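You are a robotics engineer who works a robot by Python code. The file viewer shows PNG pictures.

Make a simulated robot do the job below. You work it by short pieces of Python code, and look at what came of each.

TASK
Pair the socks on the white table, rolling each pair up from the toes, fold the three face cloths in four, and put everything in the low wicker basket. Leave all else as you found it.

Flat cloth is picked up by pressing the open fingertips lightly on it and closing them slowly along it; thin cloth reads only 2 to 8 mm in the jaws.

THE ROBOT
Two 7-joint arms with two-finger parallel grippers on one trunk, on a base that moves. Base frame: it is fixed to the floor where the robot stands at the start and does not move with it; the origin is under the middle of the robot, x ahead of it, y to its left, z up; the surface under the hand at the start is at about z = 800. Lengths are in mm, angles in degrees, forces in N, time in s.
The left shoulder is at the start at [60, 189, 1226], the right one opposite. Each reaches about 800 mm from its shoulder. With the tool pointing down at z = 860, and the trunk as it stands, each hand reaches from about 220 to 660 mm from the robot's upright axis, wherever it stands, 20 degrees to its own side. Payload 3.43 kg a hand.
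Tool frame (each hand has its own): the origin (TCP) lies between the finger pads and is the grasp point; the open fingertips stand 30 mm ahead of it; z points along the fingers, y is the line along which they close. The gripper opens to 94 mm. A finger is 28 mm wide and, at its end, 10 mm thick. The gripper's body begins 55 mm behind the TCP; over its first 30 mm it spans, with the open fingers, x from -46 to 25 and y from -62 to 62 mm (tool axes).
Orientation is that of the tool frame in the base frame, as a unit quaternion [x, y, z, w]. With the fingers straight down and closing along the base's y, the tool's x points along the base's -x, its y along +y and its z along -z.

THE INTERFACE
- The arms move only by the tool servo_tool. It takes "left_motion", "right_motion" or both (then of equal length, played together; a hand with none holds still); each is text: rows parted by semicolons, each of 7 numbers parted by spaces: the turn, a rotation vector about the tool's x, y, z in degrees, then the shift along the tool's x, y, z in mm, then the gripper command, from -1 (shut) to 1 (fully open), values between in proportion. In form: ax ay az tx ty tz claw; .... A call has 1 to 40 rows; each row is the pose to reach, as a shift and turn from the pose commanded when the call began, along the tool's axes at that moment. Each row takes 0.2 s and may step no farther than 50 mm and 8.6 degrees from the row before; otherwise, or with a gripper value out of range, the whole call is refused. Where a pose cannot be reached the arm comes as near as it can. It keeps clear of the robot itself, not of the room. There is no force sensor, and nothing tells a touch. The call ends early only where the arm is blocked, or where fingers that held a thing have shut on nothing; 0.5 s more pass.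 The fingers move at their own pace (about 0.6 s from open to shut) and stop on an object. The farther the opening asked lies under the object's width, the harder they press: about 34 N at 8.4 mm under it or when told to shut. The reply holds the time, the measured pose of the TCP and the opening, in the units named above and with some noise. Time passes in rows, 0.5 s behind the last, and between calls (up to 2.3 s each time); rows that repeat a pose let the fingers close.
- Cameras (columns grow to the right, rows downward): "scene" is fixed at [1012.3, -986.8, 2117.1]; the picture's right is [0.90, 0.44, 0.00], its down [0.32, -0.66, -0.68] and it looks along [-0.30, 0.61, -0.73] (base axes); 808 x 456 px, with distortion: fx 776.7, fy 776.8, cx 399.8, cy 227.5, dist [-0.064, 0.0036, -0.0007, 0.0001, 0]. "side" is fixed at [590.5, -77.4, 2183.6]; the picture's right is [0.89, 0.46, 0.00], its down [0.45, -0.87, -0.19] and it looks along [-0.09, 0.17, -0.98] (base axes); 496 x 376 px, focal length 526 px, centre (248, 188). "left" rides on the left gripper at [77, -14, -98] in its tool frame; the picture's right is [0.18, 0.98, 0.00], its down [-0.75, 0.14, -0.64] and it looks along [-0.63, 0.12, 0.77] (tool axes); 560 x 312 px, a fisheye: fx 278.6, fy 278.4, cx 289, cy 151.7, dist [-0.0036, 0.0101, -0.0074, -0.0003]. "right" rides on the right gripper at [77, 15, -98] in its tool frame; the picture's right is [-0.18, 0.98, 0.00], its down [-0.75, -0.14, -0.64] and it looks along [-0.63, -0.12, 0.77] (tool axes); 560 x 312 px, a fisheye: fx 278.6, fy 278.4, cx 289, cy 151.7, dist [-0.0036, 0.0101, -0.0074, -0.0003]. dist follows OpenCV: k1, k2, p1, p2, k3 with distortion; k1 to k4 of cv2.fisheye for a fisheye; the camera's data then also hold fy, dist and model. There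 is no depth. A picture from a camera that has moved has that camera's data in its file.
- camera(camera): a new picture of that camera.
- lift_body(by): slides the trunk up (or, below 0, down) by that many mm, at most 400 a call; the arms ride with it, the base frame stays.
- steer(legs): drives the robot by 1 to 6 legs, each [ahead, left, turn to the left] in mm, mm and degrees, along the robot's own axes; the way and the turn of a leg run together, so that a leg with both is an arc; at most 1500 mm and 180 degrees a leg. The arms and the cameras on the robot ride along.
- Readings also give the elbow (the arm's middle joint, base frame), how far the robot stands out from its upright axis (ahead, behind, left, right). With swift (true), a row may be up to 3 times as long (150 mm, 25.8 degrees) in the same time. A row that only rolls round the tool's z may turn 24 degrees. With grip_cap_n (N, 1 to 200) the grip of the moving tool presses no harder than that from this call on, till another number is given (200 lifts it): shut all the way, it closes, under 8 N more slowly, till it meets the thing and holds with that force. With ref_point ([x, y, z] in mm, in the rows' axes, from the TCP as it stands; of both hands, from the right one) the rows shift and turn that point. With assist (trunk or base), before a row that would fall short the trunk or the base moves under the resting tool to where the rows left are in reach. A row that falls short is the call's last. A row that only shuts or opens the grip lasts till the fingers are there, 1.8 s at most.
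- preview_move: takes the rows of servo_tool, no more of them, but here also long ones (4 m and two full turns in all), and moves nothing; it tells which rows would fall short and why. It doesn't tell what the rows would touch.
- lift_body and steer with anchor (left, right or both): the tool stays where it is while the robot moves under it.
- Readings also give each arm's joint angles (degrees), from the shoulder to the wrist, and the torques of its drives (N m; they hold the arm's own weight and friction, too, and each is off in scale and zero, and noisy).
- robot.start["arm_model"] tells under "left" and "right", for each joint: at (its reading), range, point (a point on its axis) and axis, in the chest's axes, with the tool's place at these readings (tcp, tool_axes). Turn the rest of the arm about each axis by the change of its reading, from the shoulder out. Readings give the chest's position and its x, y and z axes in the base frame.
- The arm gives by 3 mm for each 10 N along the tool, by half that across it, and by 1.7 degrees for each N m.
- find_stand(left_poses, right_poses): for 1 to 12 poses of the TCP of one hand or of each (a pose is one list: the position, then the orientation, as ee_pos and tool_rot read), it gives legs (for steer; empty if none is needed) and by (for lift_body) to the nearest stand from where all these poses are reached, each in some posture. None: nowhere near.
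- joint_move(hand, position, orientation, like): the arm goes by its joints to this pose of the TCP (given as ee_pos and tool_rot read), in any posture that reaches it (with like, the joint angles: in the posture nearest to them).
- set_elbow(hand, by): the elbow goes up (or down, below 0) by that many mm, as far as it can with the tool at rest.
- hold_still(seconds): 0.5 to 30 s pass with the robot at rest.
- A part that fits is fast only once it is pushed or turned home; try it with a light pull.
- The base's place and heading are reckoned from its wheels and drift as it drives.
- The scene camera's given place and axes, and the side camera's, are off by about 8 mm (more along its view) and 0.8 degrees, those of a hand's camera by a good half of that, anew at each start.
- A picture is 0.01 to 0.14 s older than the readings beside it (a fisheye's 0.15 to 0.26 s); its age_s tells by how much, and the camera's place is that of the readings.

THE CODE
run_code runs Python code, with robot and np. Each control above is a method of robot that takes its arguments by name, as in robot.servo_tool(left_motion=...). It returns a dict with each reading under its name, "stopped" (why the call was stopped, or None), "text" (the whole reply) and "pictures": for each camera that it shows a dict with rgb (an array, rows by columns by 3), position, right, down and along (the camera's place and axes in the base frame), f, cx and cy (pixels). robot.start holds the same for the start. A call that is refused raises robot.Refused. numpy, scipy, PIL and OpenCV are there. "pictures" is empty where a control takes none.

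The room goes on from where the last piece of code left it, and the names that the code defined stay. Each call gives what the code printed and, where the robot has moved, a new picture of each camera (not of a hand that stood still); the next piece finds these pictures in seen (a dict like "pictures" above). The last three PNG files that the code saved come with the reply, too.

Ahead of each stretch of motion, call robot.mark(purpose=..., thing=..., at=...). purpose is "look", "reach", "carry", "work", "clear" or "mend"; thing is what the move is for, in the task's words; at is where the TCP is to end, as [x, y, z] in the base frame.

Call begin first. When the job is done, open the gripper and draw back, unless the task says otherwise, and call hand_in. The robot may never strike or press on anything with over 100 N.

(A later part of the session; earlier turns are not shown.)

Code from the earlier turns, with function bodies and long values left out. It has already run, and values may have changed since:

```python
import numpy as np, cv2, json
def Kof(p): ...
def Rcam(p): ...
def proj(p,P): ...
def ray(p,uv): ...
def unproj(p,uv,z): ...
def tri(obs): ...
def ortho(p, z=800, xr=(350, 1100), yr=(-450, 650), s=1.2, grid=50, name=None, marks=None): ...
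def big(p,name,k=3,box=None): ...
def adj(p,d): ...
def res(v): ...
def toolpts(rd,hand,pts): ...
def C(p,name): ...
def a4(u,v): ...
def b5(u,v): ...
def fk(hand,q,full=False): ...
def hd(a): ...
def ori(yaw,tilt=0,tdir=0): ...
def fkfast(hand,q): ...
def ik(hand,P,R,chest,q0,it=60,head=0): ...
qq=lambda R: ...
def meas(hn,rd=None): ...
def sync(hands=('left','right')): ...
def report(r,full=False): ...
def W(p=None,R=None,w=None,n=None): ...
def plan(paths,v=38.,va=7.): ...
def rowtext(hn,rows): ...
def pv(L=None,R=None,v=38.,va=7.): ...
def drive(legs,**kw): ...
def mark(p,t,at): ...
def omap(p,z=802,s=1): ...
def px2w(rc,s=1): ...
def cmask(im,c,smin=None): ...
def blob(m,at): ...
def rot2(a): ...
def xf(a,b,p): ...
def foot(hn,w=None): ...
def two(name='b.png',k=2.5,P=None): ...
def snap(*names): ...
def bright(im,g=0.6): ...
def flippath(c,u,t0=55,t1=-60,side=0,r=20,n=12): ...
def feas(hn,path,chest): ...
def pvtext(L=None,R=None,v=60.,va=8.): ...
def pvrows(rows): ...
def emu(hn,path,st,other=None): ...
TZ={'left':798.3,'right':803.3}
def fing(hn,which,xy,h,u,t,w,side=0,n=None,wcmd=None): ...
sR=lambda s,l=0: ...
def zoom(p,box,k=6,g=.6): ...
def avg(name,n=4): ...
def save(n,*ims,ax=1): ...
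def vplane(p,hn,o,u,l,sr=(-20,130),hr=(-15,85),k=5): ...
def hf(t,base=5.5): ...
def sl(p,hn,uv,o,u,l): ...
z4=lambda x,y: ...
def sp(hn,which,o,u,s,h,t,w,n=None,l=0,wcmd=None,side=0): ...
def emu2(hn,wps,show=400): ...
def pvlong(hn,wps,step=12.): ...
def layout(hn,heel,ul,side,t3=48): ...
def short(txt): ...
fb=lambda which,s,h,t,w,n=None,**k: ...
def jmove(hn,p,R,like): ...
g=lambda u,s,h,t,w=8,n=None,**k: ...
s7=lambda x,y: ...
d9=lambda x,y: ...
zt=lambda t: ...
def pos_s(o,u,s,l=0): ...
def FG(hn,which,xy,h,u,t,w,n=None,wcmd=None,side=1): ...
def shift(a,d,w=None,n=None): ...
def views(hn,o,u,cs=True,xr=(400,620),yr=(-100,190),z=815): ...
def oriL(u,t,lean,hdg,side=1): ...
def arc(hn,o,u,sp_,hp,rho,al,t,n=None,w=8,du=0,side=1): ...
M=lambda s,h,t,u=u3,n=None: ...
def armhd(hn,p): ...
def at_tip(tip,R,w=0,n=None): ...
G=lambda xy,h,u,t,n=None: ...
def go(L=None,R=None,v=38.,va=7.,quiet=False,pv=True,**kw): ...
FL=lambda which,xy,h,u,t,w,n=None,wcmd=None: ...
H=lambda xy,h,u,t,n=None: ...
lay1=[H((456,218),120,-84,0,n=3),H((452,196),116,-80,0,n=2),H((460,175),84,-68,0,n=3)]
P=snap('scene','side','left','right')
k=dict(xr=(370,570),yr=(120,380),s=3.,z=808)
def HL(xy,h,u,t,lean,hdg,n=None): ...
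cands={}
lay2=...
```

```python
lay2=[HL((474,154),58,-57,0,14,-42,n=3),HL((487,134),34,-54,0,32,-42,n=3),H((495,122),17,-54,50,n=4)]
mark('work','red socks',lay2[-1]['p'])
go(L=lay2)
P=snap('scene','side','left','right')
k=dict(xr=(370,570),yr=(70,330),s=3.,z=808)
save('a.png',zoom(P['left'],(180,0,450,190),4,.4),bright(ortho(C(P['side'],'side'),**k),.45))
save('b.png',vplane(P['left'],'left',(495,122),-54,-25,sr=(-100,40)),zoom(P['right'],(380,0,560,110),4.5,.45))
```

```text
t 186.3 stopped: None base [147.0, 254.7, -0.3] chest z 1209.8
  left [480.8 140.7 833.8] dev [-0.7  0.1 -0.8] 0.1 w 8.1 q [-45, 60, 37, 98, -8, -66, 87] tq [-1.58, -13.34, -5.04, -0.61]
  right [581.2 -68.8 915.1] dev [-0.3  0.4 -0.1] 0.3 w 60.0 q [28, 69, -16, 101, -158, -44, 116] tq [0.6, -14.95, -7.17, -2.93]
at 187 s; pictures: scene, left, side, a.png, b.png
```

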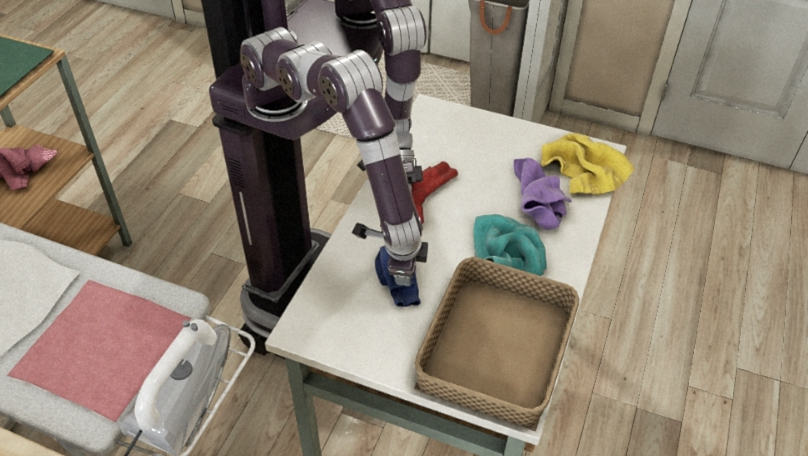

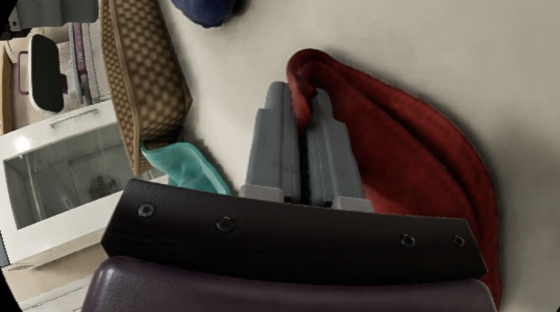

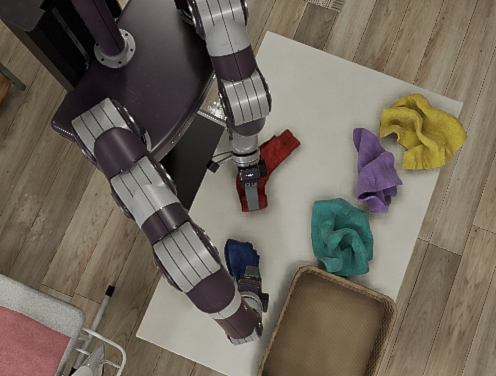

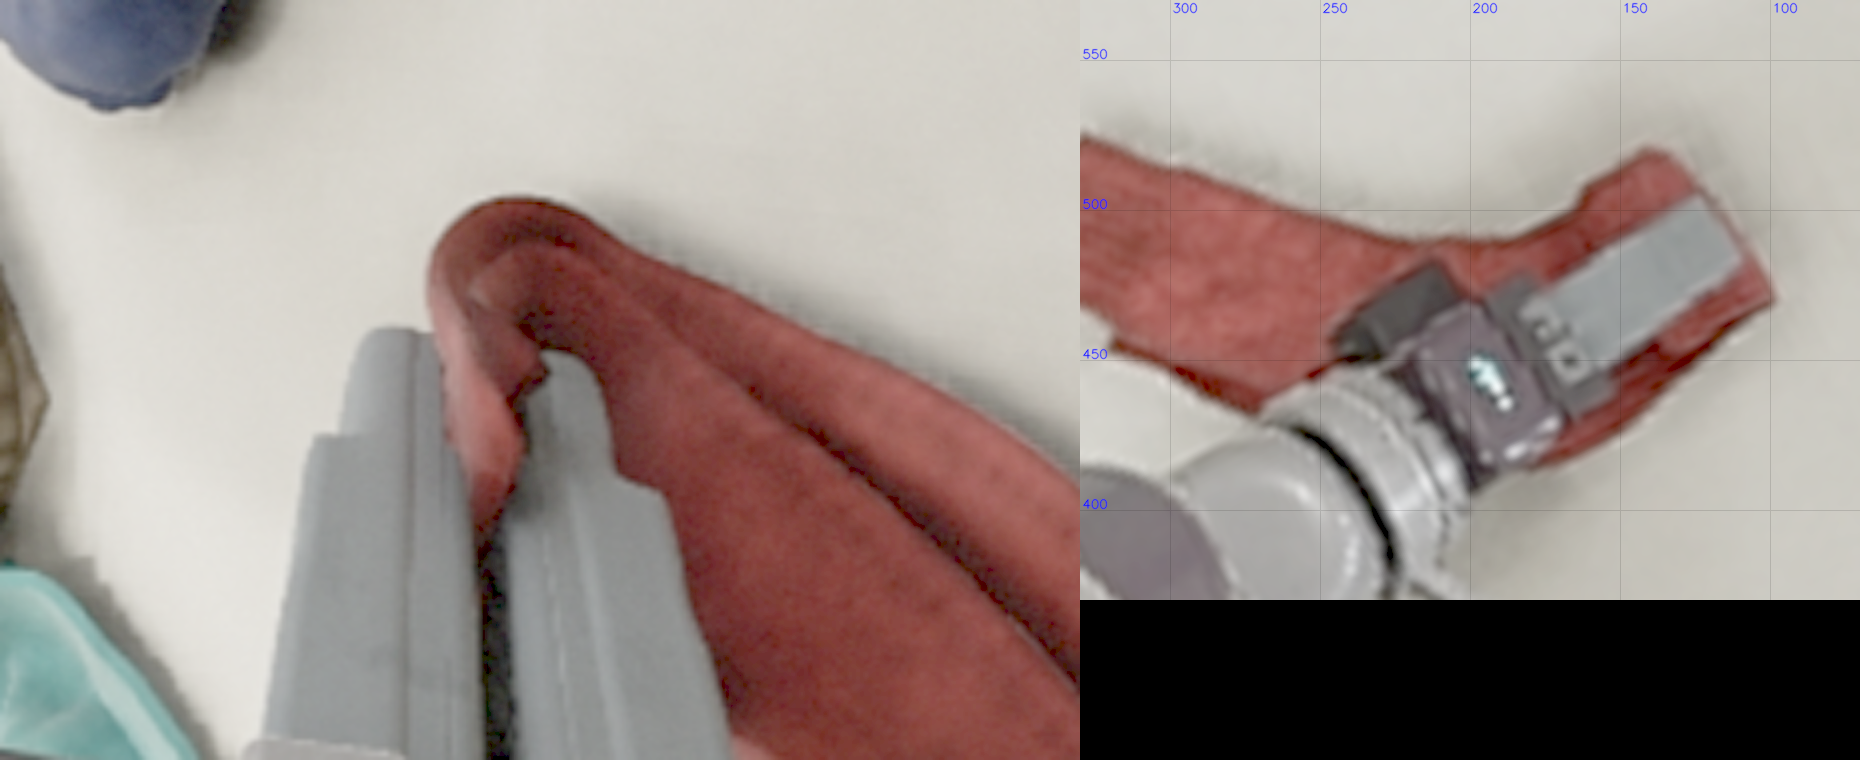

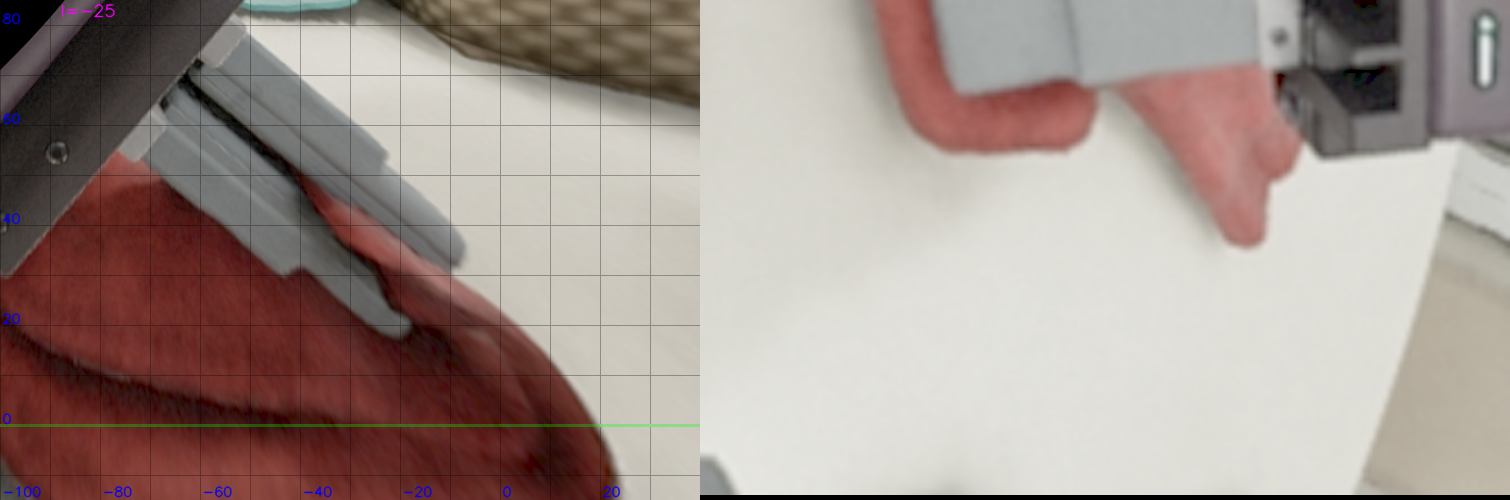

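```python
u4=-54; o4=np.array([495,122.])
e1=H(pos_s(o4,u4,-9),15,u4,53,n=2)
rt=e1['p']+e1['R'].apply([0,4,30]); hh=rt[2]-TZ['left']
print(e1['p'],FL('rear',rt[:2],hh,u4,53,8)['p'],hh)
rel=[FL('rear',rt[:2],hh,u4,53,30,n=3),
     FL('rear',pos_s(rt[:2],u4,-26),hh+7,u4,52,34,n=3),
     FL('rear',pos_s(rt[:2],u4,-56),hh+18,u4,49,40,n=3),
     FL('mid',(455,215),75,-62,28,70,n=4)]
print(pvtext(L=[e1]+rel,v=38,va=7))
go(L=[e1],quiet=True)
mark('clear','red socks',rel[-1]['p'])
go(L=rel)
P=snap('scene','side','left','right')
k=dict(xr=(390,590),yr=(70,380),s=3.,z=808)
save('a.png',zoom(P['left'],(180,0,520,190),3,.4),bright(ortho(C(P['side'],'side'),**k),.45))
save('b.png',zoom(P['scene'],(370,130,490,250),6,.5),zoom(P['right'],(380,0,560,110),4.5,.45))
```

```text
[475.62714749 148.66444395 831.35445069] [475.62714749 148.66444395 831.35445069] 11.805457959810838
(15 rows) every row is in reach
t 191.3 stopped: None base [147.0, 254.7, -0.3] chest z 1209.8
  left [448.2 227.4 898.9] dev [-0.2 -0.  -0.9] 0.2 w 69.9 q [-34, 38, 33, 122, -20, -40, 81] tq [-1.64, -11.62, -5.71, -0.13]
  right [581.3 -68.9 915. ] dev [-0.2  0.3 -0.2] 0.3 w 60.0 q [28, 69, -16, 101, -158, -44, 116] tq [0.45, -15.45, -7.17, -2.72]
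at 191 s; pictures: scene, left, side, a.png, b.png
```

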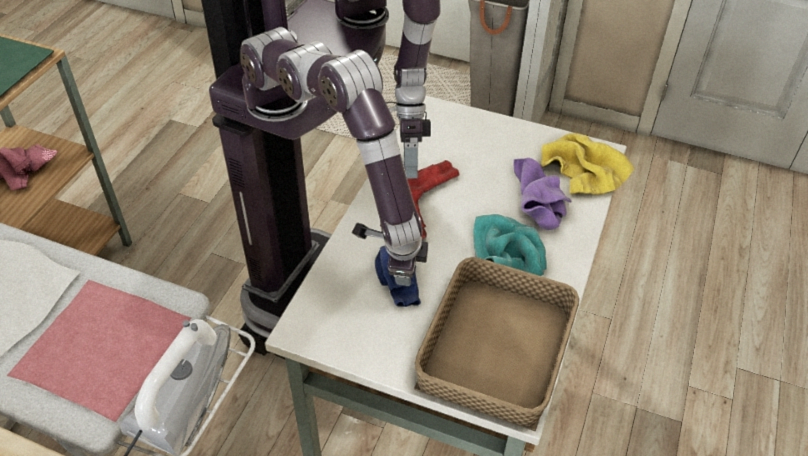

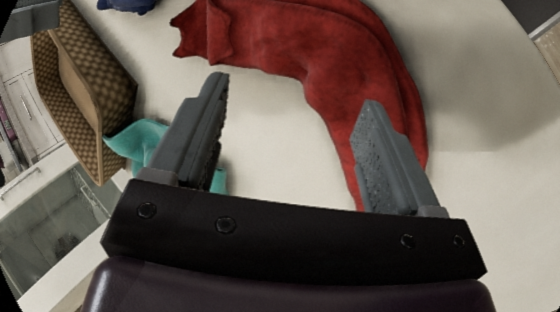

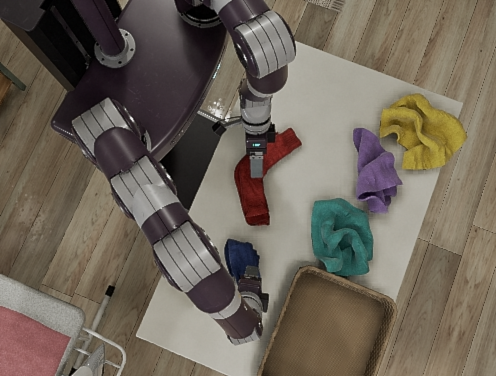

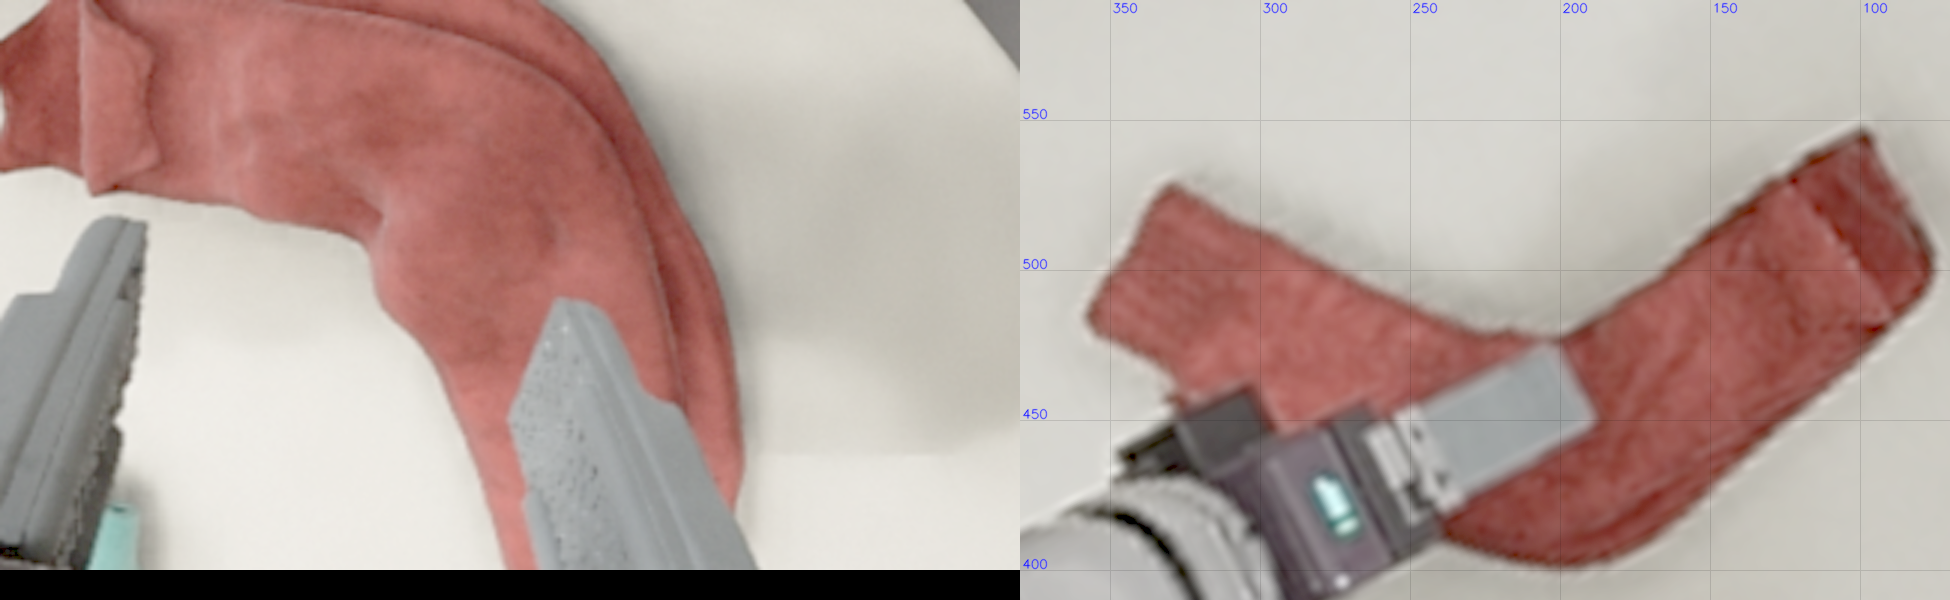

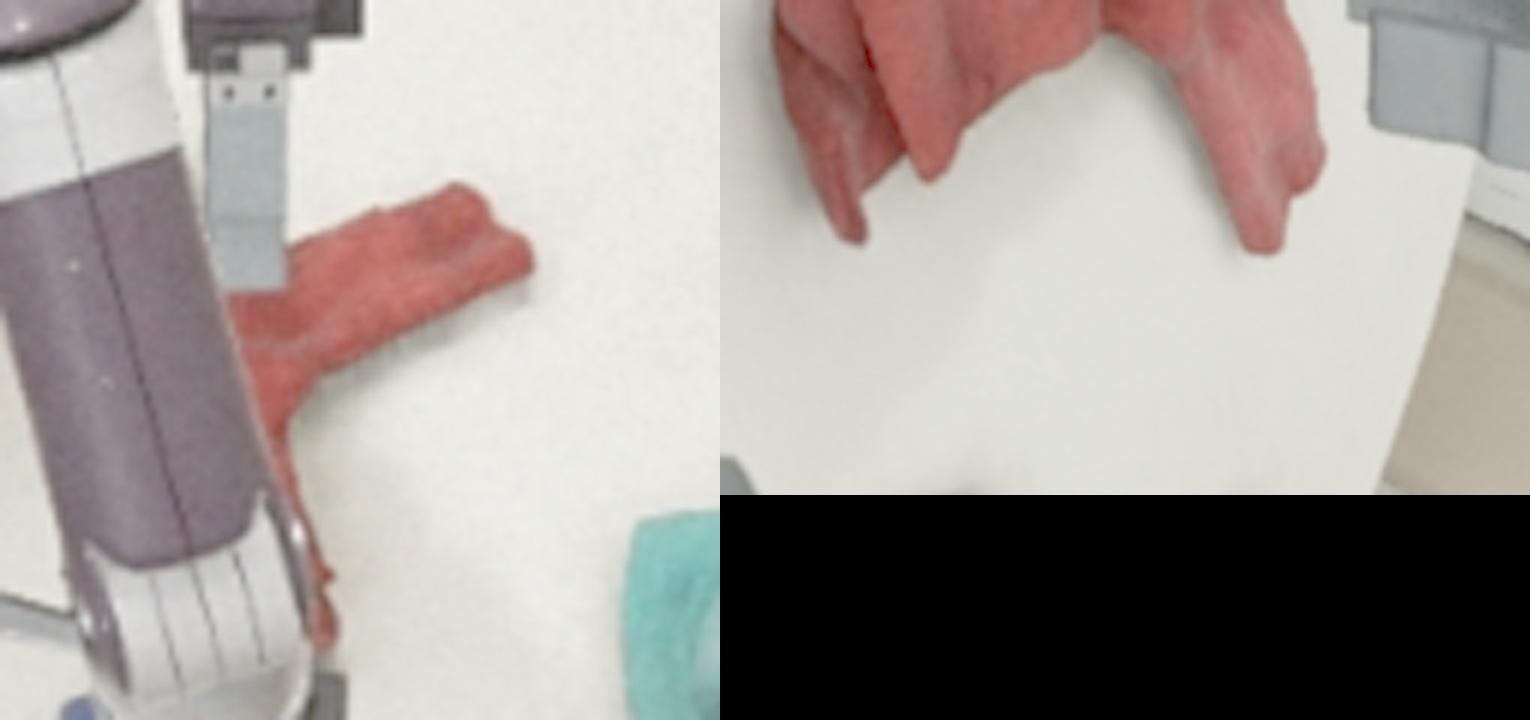

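```python
P={n:avg(n,4) for n in('side','left','right')}
k=dict(xr=(450,580),yr=(40,170),s=5.,z=803)
save('a.png',bright(ortho(P['left'],**k),.45),bright(ortho(C(P['side'],'side'),**k),.45))
save('b.png',zoom(P['left'],(150,0,270,80),8,.4),zoom(P['right'],(380,0,460,70),9,.45))
for hdg in(-42,-46,-50,-54):
    hv=[at_tip(np.array([480,170,TZ['left']+68]),oriL(-58,0,14,hdg,0),60),at_tip(np.array([515,95,TZ['left']+50]),oriL(-58,0,-3,hdg,0),46)]
    print(hdg,pvtext(L=hv,v=38,va=7)[:200])
```

```text
-42 (6 rows) left hand would fall short: row 4, 5, 6 (row 4: the arm can't take that pose from this posture; short by 7.0 mm and 1.0 degrees; another posture of the arm reaches the last pose; with assist 
-46 (6 rows) every row is in reach
-50 (6 rows) every row is in reach
-54 (6 rows) left hand would fall short: row 4, 5, 6 (row 4: the arm can't take that pose from this posture; short by 8.0 mm and 2.0 degrees; another posture of the arm reaches the last pose; with assist
at 191 s; pictures: scene, side, a.png, b.png
```

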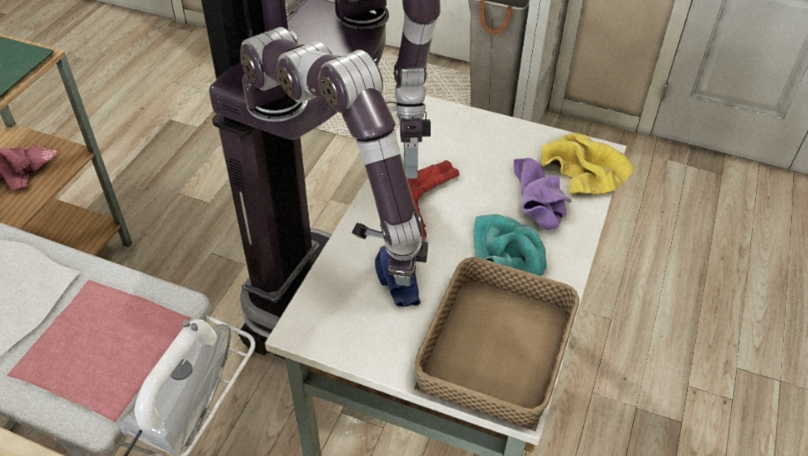

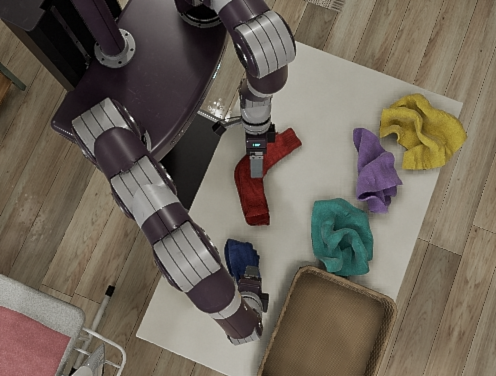

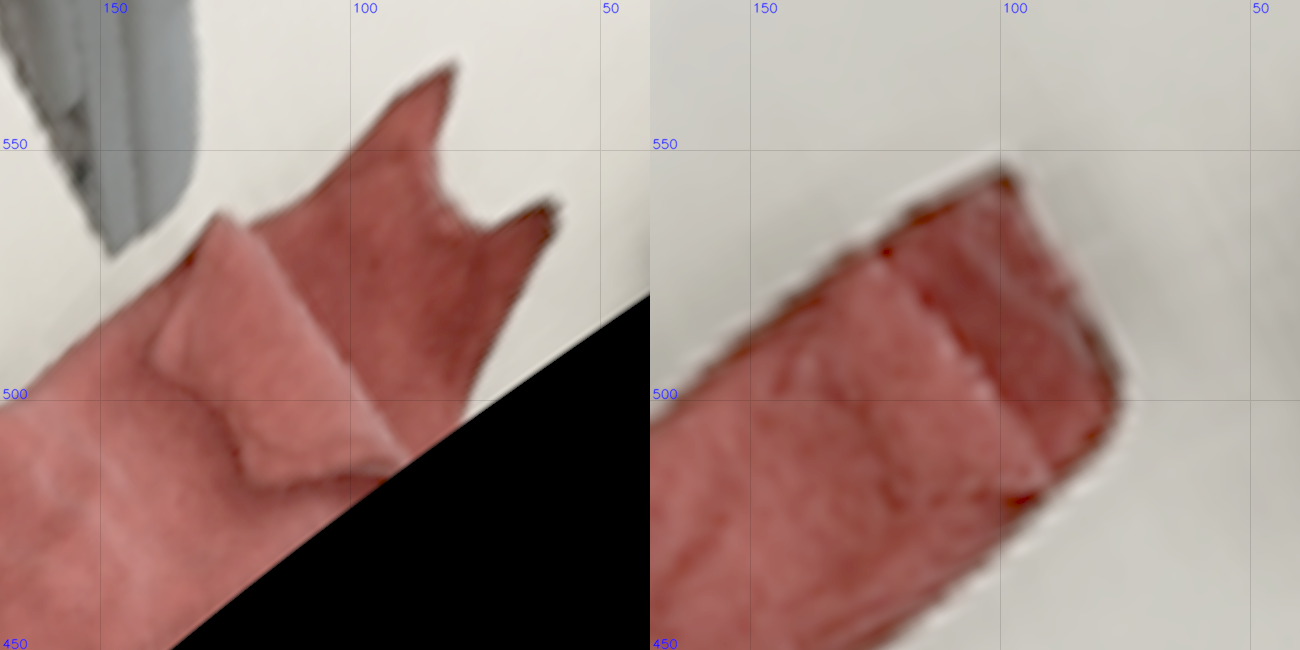

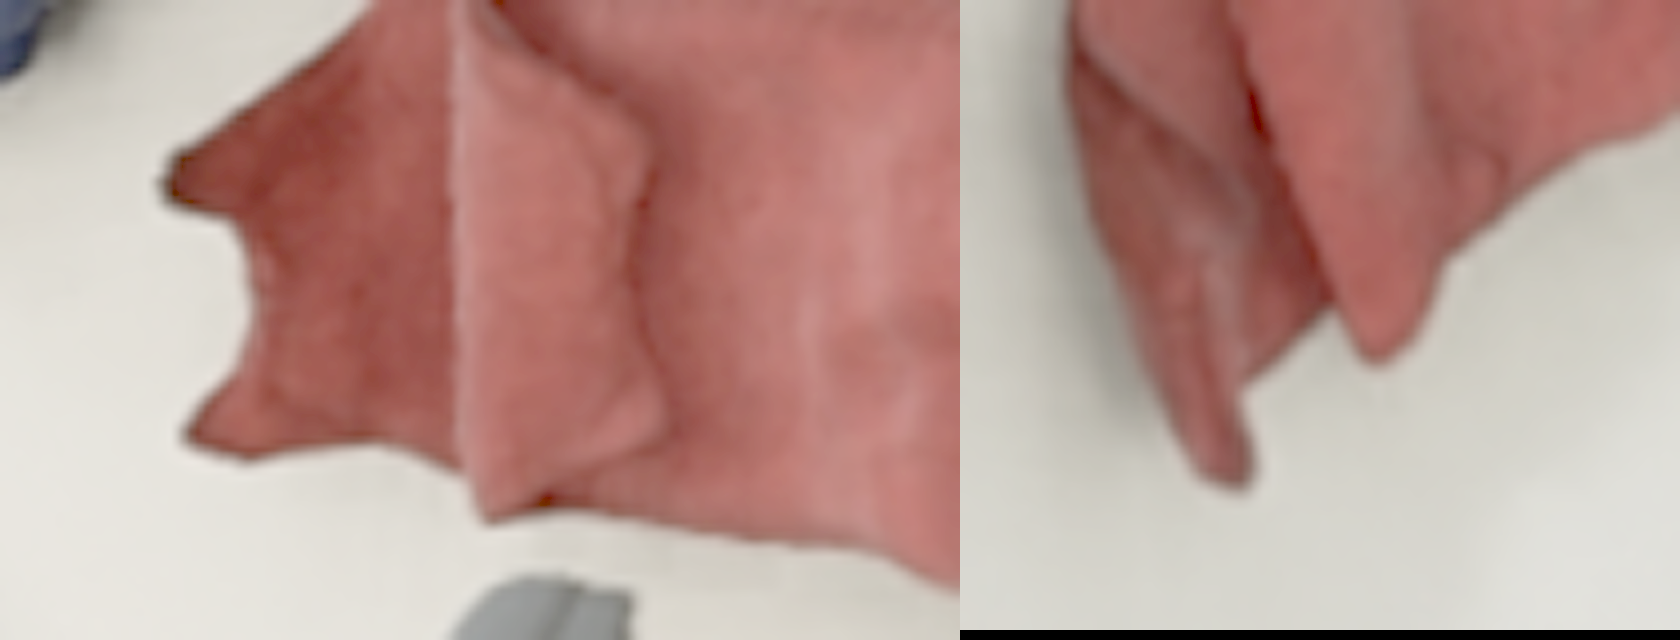

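```python
sd=C(P['side'],'side')
for n,a,b in [('horn1',(171,23.1),(410.6,23.9)),('horn2',(173.5,54.6),(411.1,53.9)),('foldc',(211.3,65),(426.7,40.2))]:
    print(n,tri([(P['left'],np.array(a)-.5),(P['right'],np.array(b)-.5)]))
for n,a,w in [('horn1',(171,23.1),(512,78)),('horn2',(173.5,54.6),(546,98)),('foldc',(211.3,65),(530,127)),('notch',(182,37),(525,87))]:
    print(n,tri([(P['left'],np.array(a)-.5),(sd,proj(sd,[w[0],w[1],803])[0])]))
```

```text
horn1 (array([523.3,  77.5, 823.6]), [3.8, 3.8])
horn2 (array([553.1,  92. , 819.4]), [3.5, 3.5])
foldc (array([538.7, 128.1, 804.7]), [3.1, 3.1])
horn1 (array([515.1,  77.3, 825.5]), [2.5, 2.5])
horn2 (array([546.1,  94.9, 822.1]), [0.9, 0.9])
foldc (array([531.2, 127.8, 807.5]), [1.8, 1.8])
notch (array([527.2,  87.6, 814.3]), [2.5, 2.5])
at 191 s; pictures: none, as the robot has not moved
```

```python
u4=-56; O=pos_s((509,108),u4,0,5)
def TL(s,h,t,w,which='rear',n=None,wcmd=None,hdg=-49):
    R=oriL(u4,0,t,hdg,0) ; sg={'rear':1,'front':-1,'mid':0}[which]; xy=pos_s(O,u4,s)
    return W(np.array([xy[0],xy[1],TZ['left']+h])-R.apply([0,sg*w/2,30]),R,w if wcmd is None else wcmd,n)
hv=[at_tip(np.array([480,170,TZ['left']+68]),oriL(-58,0,14,-48,0),60,n=3),TL(0,46,-6,44,n=4),TL(4,15,-12,43,n=4)]
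cl=[TL(4,15,-12,24,n=2),TL(4,16,-12,6,n=2),TL(4,16,-12,2,n=2,wcmd=0)]
ov=[TL(-5,32,0,2,'mid',wcmd=0),TL(-22,38,16,2,'mid',wcmd=0),TL(-42,30,34,2,'mid',wcmd=0),H(pos_s(O,u4,-55),18,u4,50)]
print(pvtext(L=hv+cl+ov,v=38,va=7)[:250])
mark('reach','toes of the red socks',hv[-1]['p'])
go(L=hv)
P=snap('scene','side','left','right')
save('a.png',zoom(P['left'],(200,0,420,160),4.5,.4),zoom(P['right'],(370,0,500,110),6,.45))
```

```text
(28 rows) every row is in reach
t 194.1 stopped: None base [147.0, 254.7, -0.3] chest z 1212.7
  left [531.6  84.9 837.5] dev [ 0.4 -0.4 -0.7] 0.1 w 44.1 q [-48, 88, -12, 63, 0, 52, 83] tq [-1.72, -19.11, -8.59, -3.84]
  right [581.5 -68.8 915. ] dev [-0.   0.4 -0.2] 0.3 w 60.0 q [28, 73, -23, 104, -158, -44, 116] tq [0.61, -15.16, -7.4, -2.81]
at 194 s; pictures: scene, left, side, a.png
```

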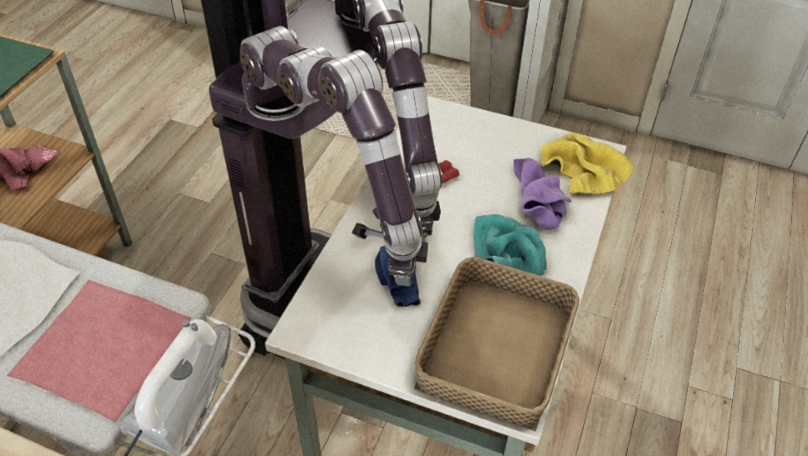

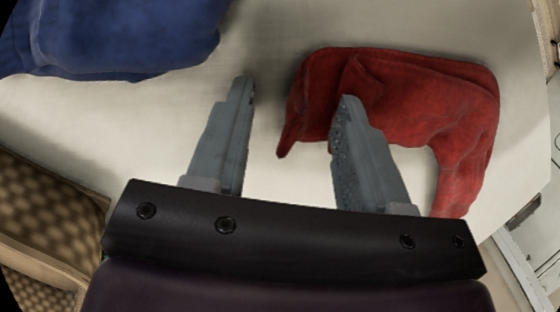

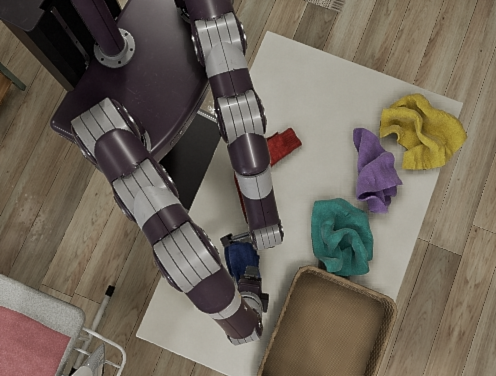

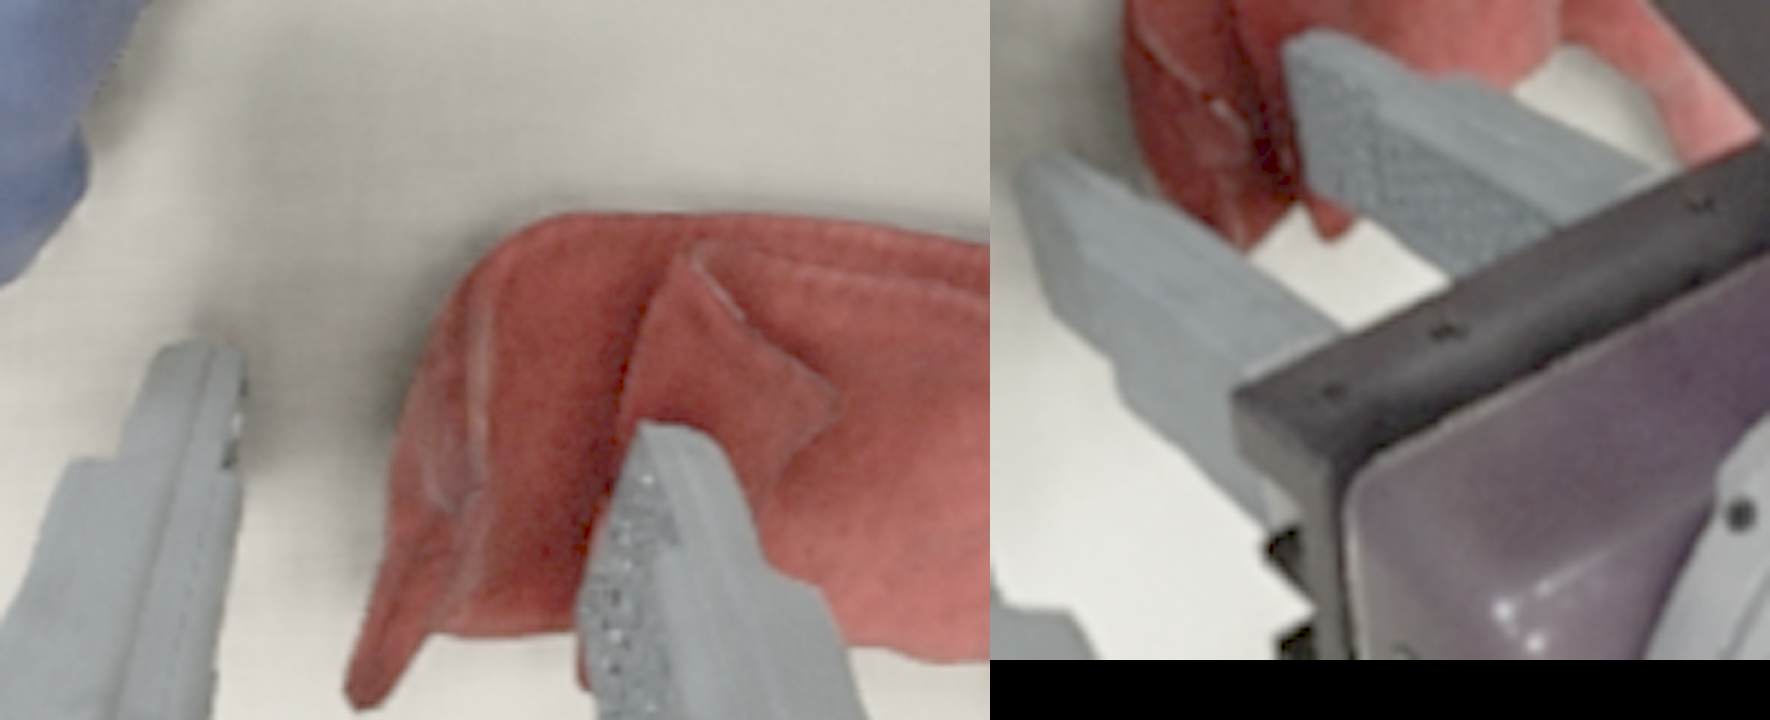

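```python
cl=[TL(7,11.5,-12,26,n=2),TL(7,12,-12,15,n=2),TL(6,13.5,-12,5,n=2),TL(6,14,-12,2,n=2,wcmd=0),TL(-2,27,-5,2,'mid',n=2,wcmd=0)]
mark('work','toes of the red socks',cl[-1]['p'])
go(L=cl)
P=snap('scene','side','left','right')
save('a.png',zoom(P['left'],(220,0,420,160),4.5,.4),zoom(P['right'],(370,0,500,110),6,.45))
```

```text
t 197.0 stopped: None base [147.0, 254.7, -0.3] chest z 1212.7
  left [513.5 109.9 855. ] dev [-0.2 -0.6 -0.2] 0.3 w 6.1 q [-48, 74, -6, 85, 0, 32, 82] tq [-1.66, -18.14, -7.84, -2.74]
  right [581.2 -68.7 915.1] dev [-0.3  0.5 -0.1] 0.3 w 60.0 q [28, 73, -23, 104, -158, -44, 116] tq [0.44, -15.11, -7.1, -2.81]
at 197 s; pictures: scene, left, side, a.png
```

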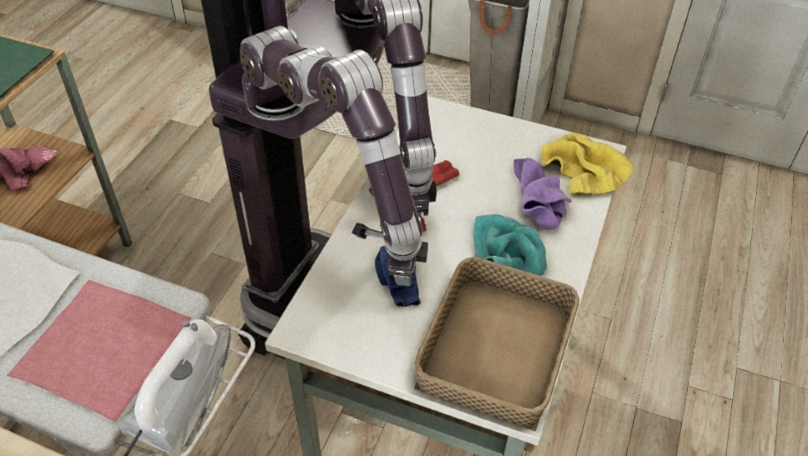

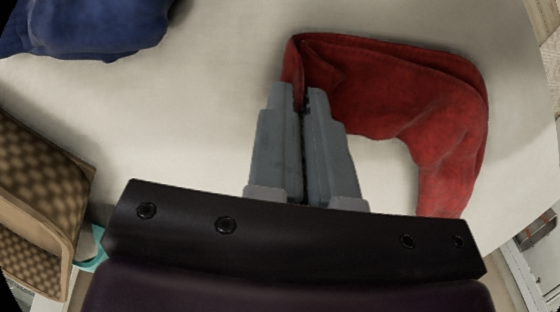

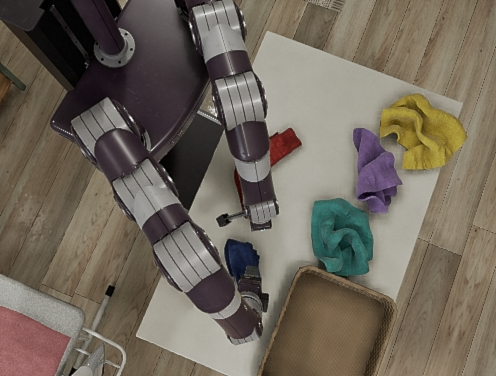

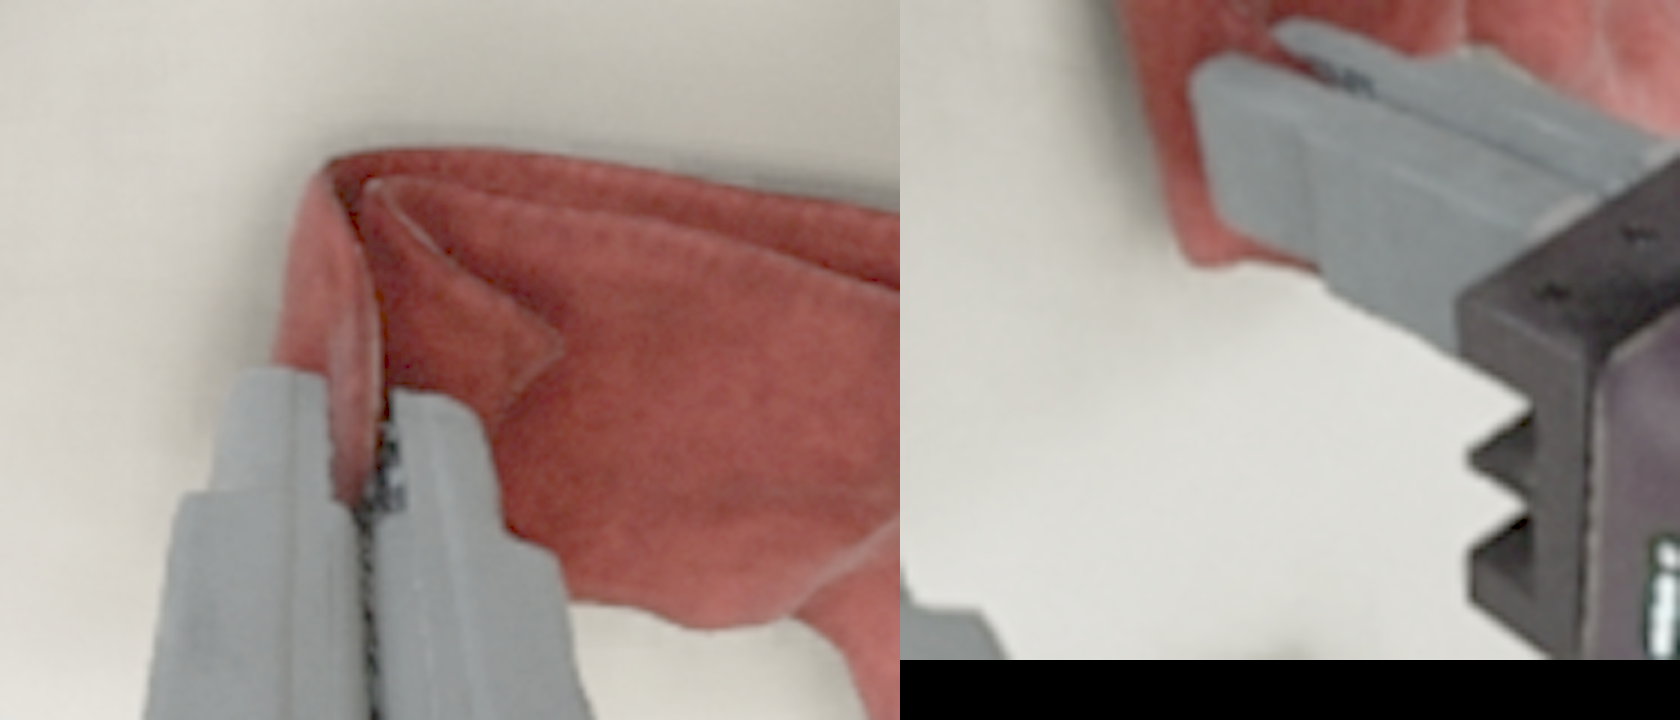

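```python
ov=[TL(-8,36,2,2,'mid',n=2,wcmd=0),TL(-24,41,16,2,'mid',n=3,wcmd=0),TL(-44,32,34,2,'mid',n=3,wcmd=0),H(pos_s(O,u4,-56),19,u4,50,n=3)]
mark('work','red socks',ov[-1]['p'])
go(L=ov)
P=snap('scene','side','left','right')
k=dict(xr=(400,560),yr=(70,250),s=4.,z=808)
save('a.png',zoom(P['left'],(220,0,420,160),4.5,.4),bright(ortho(C(P['side'],'side'),marks=foot('left'),**k),.45))
save('b.png',zoom(P['right'],(370,0,520,110),6,.45))
```

```text
t 200.0 stopped: None base [147.0, 254.7, -0.3] chest z 1208.8
  left [468.6 176.4 835.9] dev [-0.4  0.1 -0.7] 0.2 w 5.8 q [-39, 51, 54, 93, -14, -67, 84] tq [-1.73, -13.05, -5.31, 0.25]
  right [581.1 -68.9 915.1] dev [-0.4  0.3 -0.1] 0.3 w 60.0 q [28, 68, -14, 100, -158, -44, 116] tq [0.22, -14.8, -7.12, -2.91]
at 200 s; pictures: scene, left, side, a.png, b.png
```

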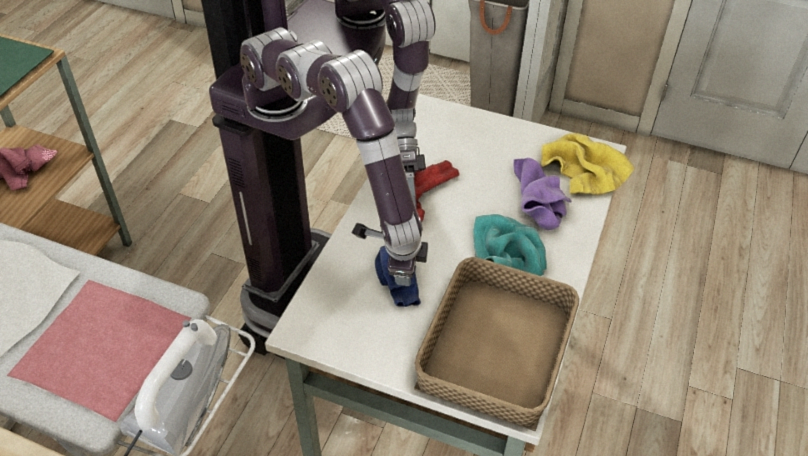

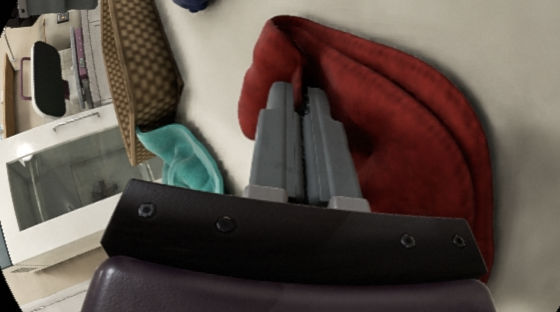

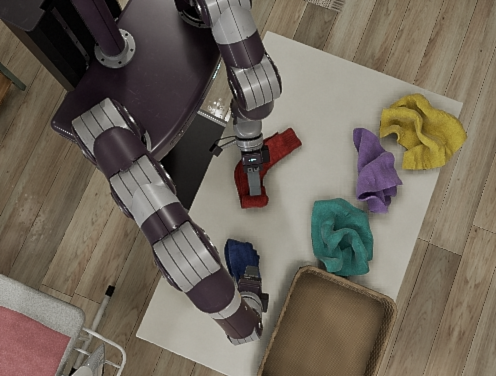

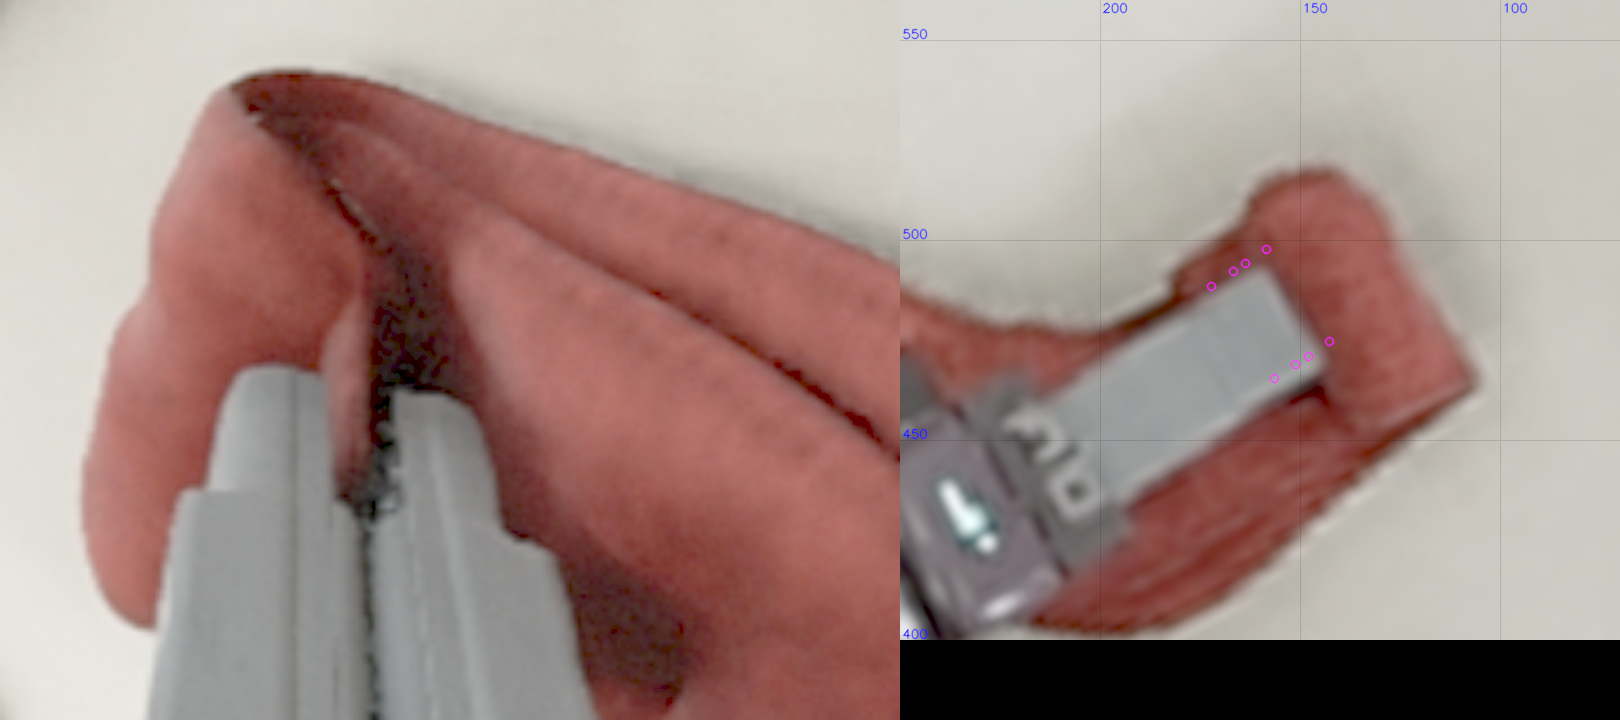

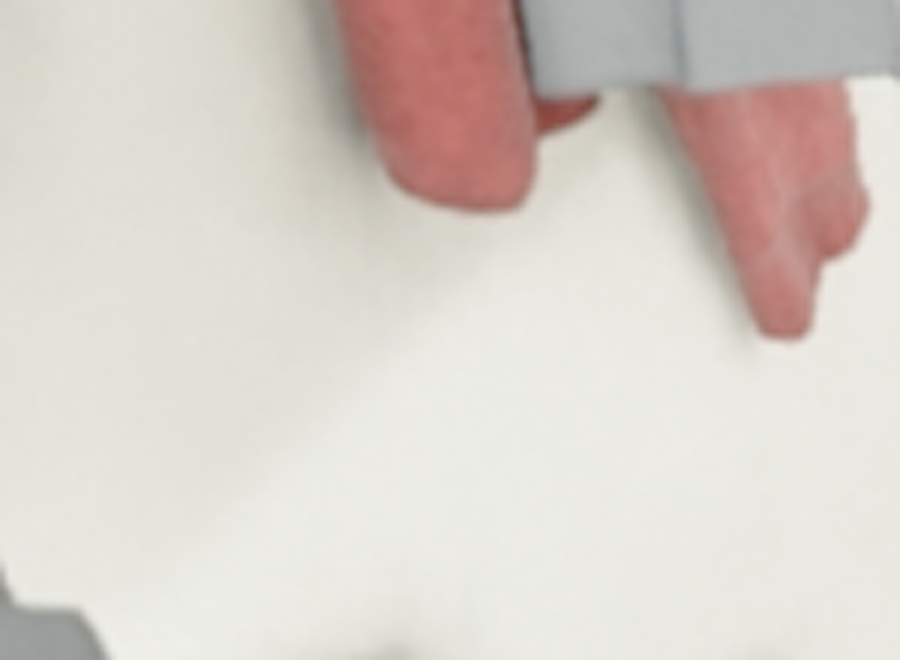

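```python
G0=lambda xy,h,u,t,w=0,n=None: FG('right','mid',xy,h,u,t,w,n)
Rp=[G0((548,40),78,114,24,30,n=3),G0((500,120),50,122,26,0,n=3)]
Lp=[H(pos_s(O,u4,-62),18,u4,50,n=3),H(pos_s(O,u4,-68),17,u4,50,n=3)]
print(pvtext(L=Lp+[W()],R=Rp+[G0((490,134),9.5,124,25)],v=38,va=7))
mark('reach','red socks',Rp[-1]['p'])
go(L=Lp,R=Rp)
P=snap('scene','side','left','right')
k=dict(xr=(400,560),yr=(70,250),s=4.,z=820)
save('a.png',zoom(P['right'],(200,0,460,160),3.5,.4),bright(ortho(P['right'],marks=foot('right'),**k),.45))
save('b.png',zoom(P['left'],(150,0,420,160),3.5,.4),bright(ortho(P['left'],marks=foot('left'),**k),.45))
```

```text
(8 rows) every row is in reach
t 201.9 stopped: None base [147.0, 254.6, -0.3] chest z 1208.9
  left [462.1 185.8 834.3] dev [-0.2 -0.4 -0.3] 0.1 w 5.8 q [-38, 51, 55, 94, -14, -69, 84] tq [-1.67, -12.31, -4.8, 0.25]
  right [506.8 108.8 879.3] dev [-0.2 -0.  -1. ] 0.3 w 0.0 q [5, 63, -3, 117, -133, -28, 96] tq [0.78, -12.85, -5.77, -1.36]
at 202 s; pictures: scene, right, left, side, a.png, b.png
```

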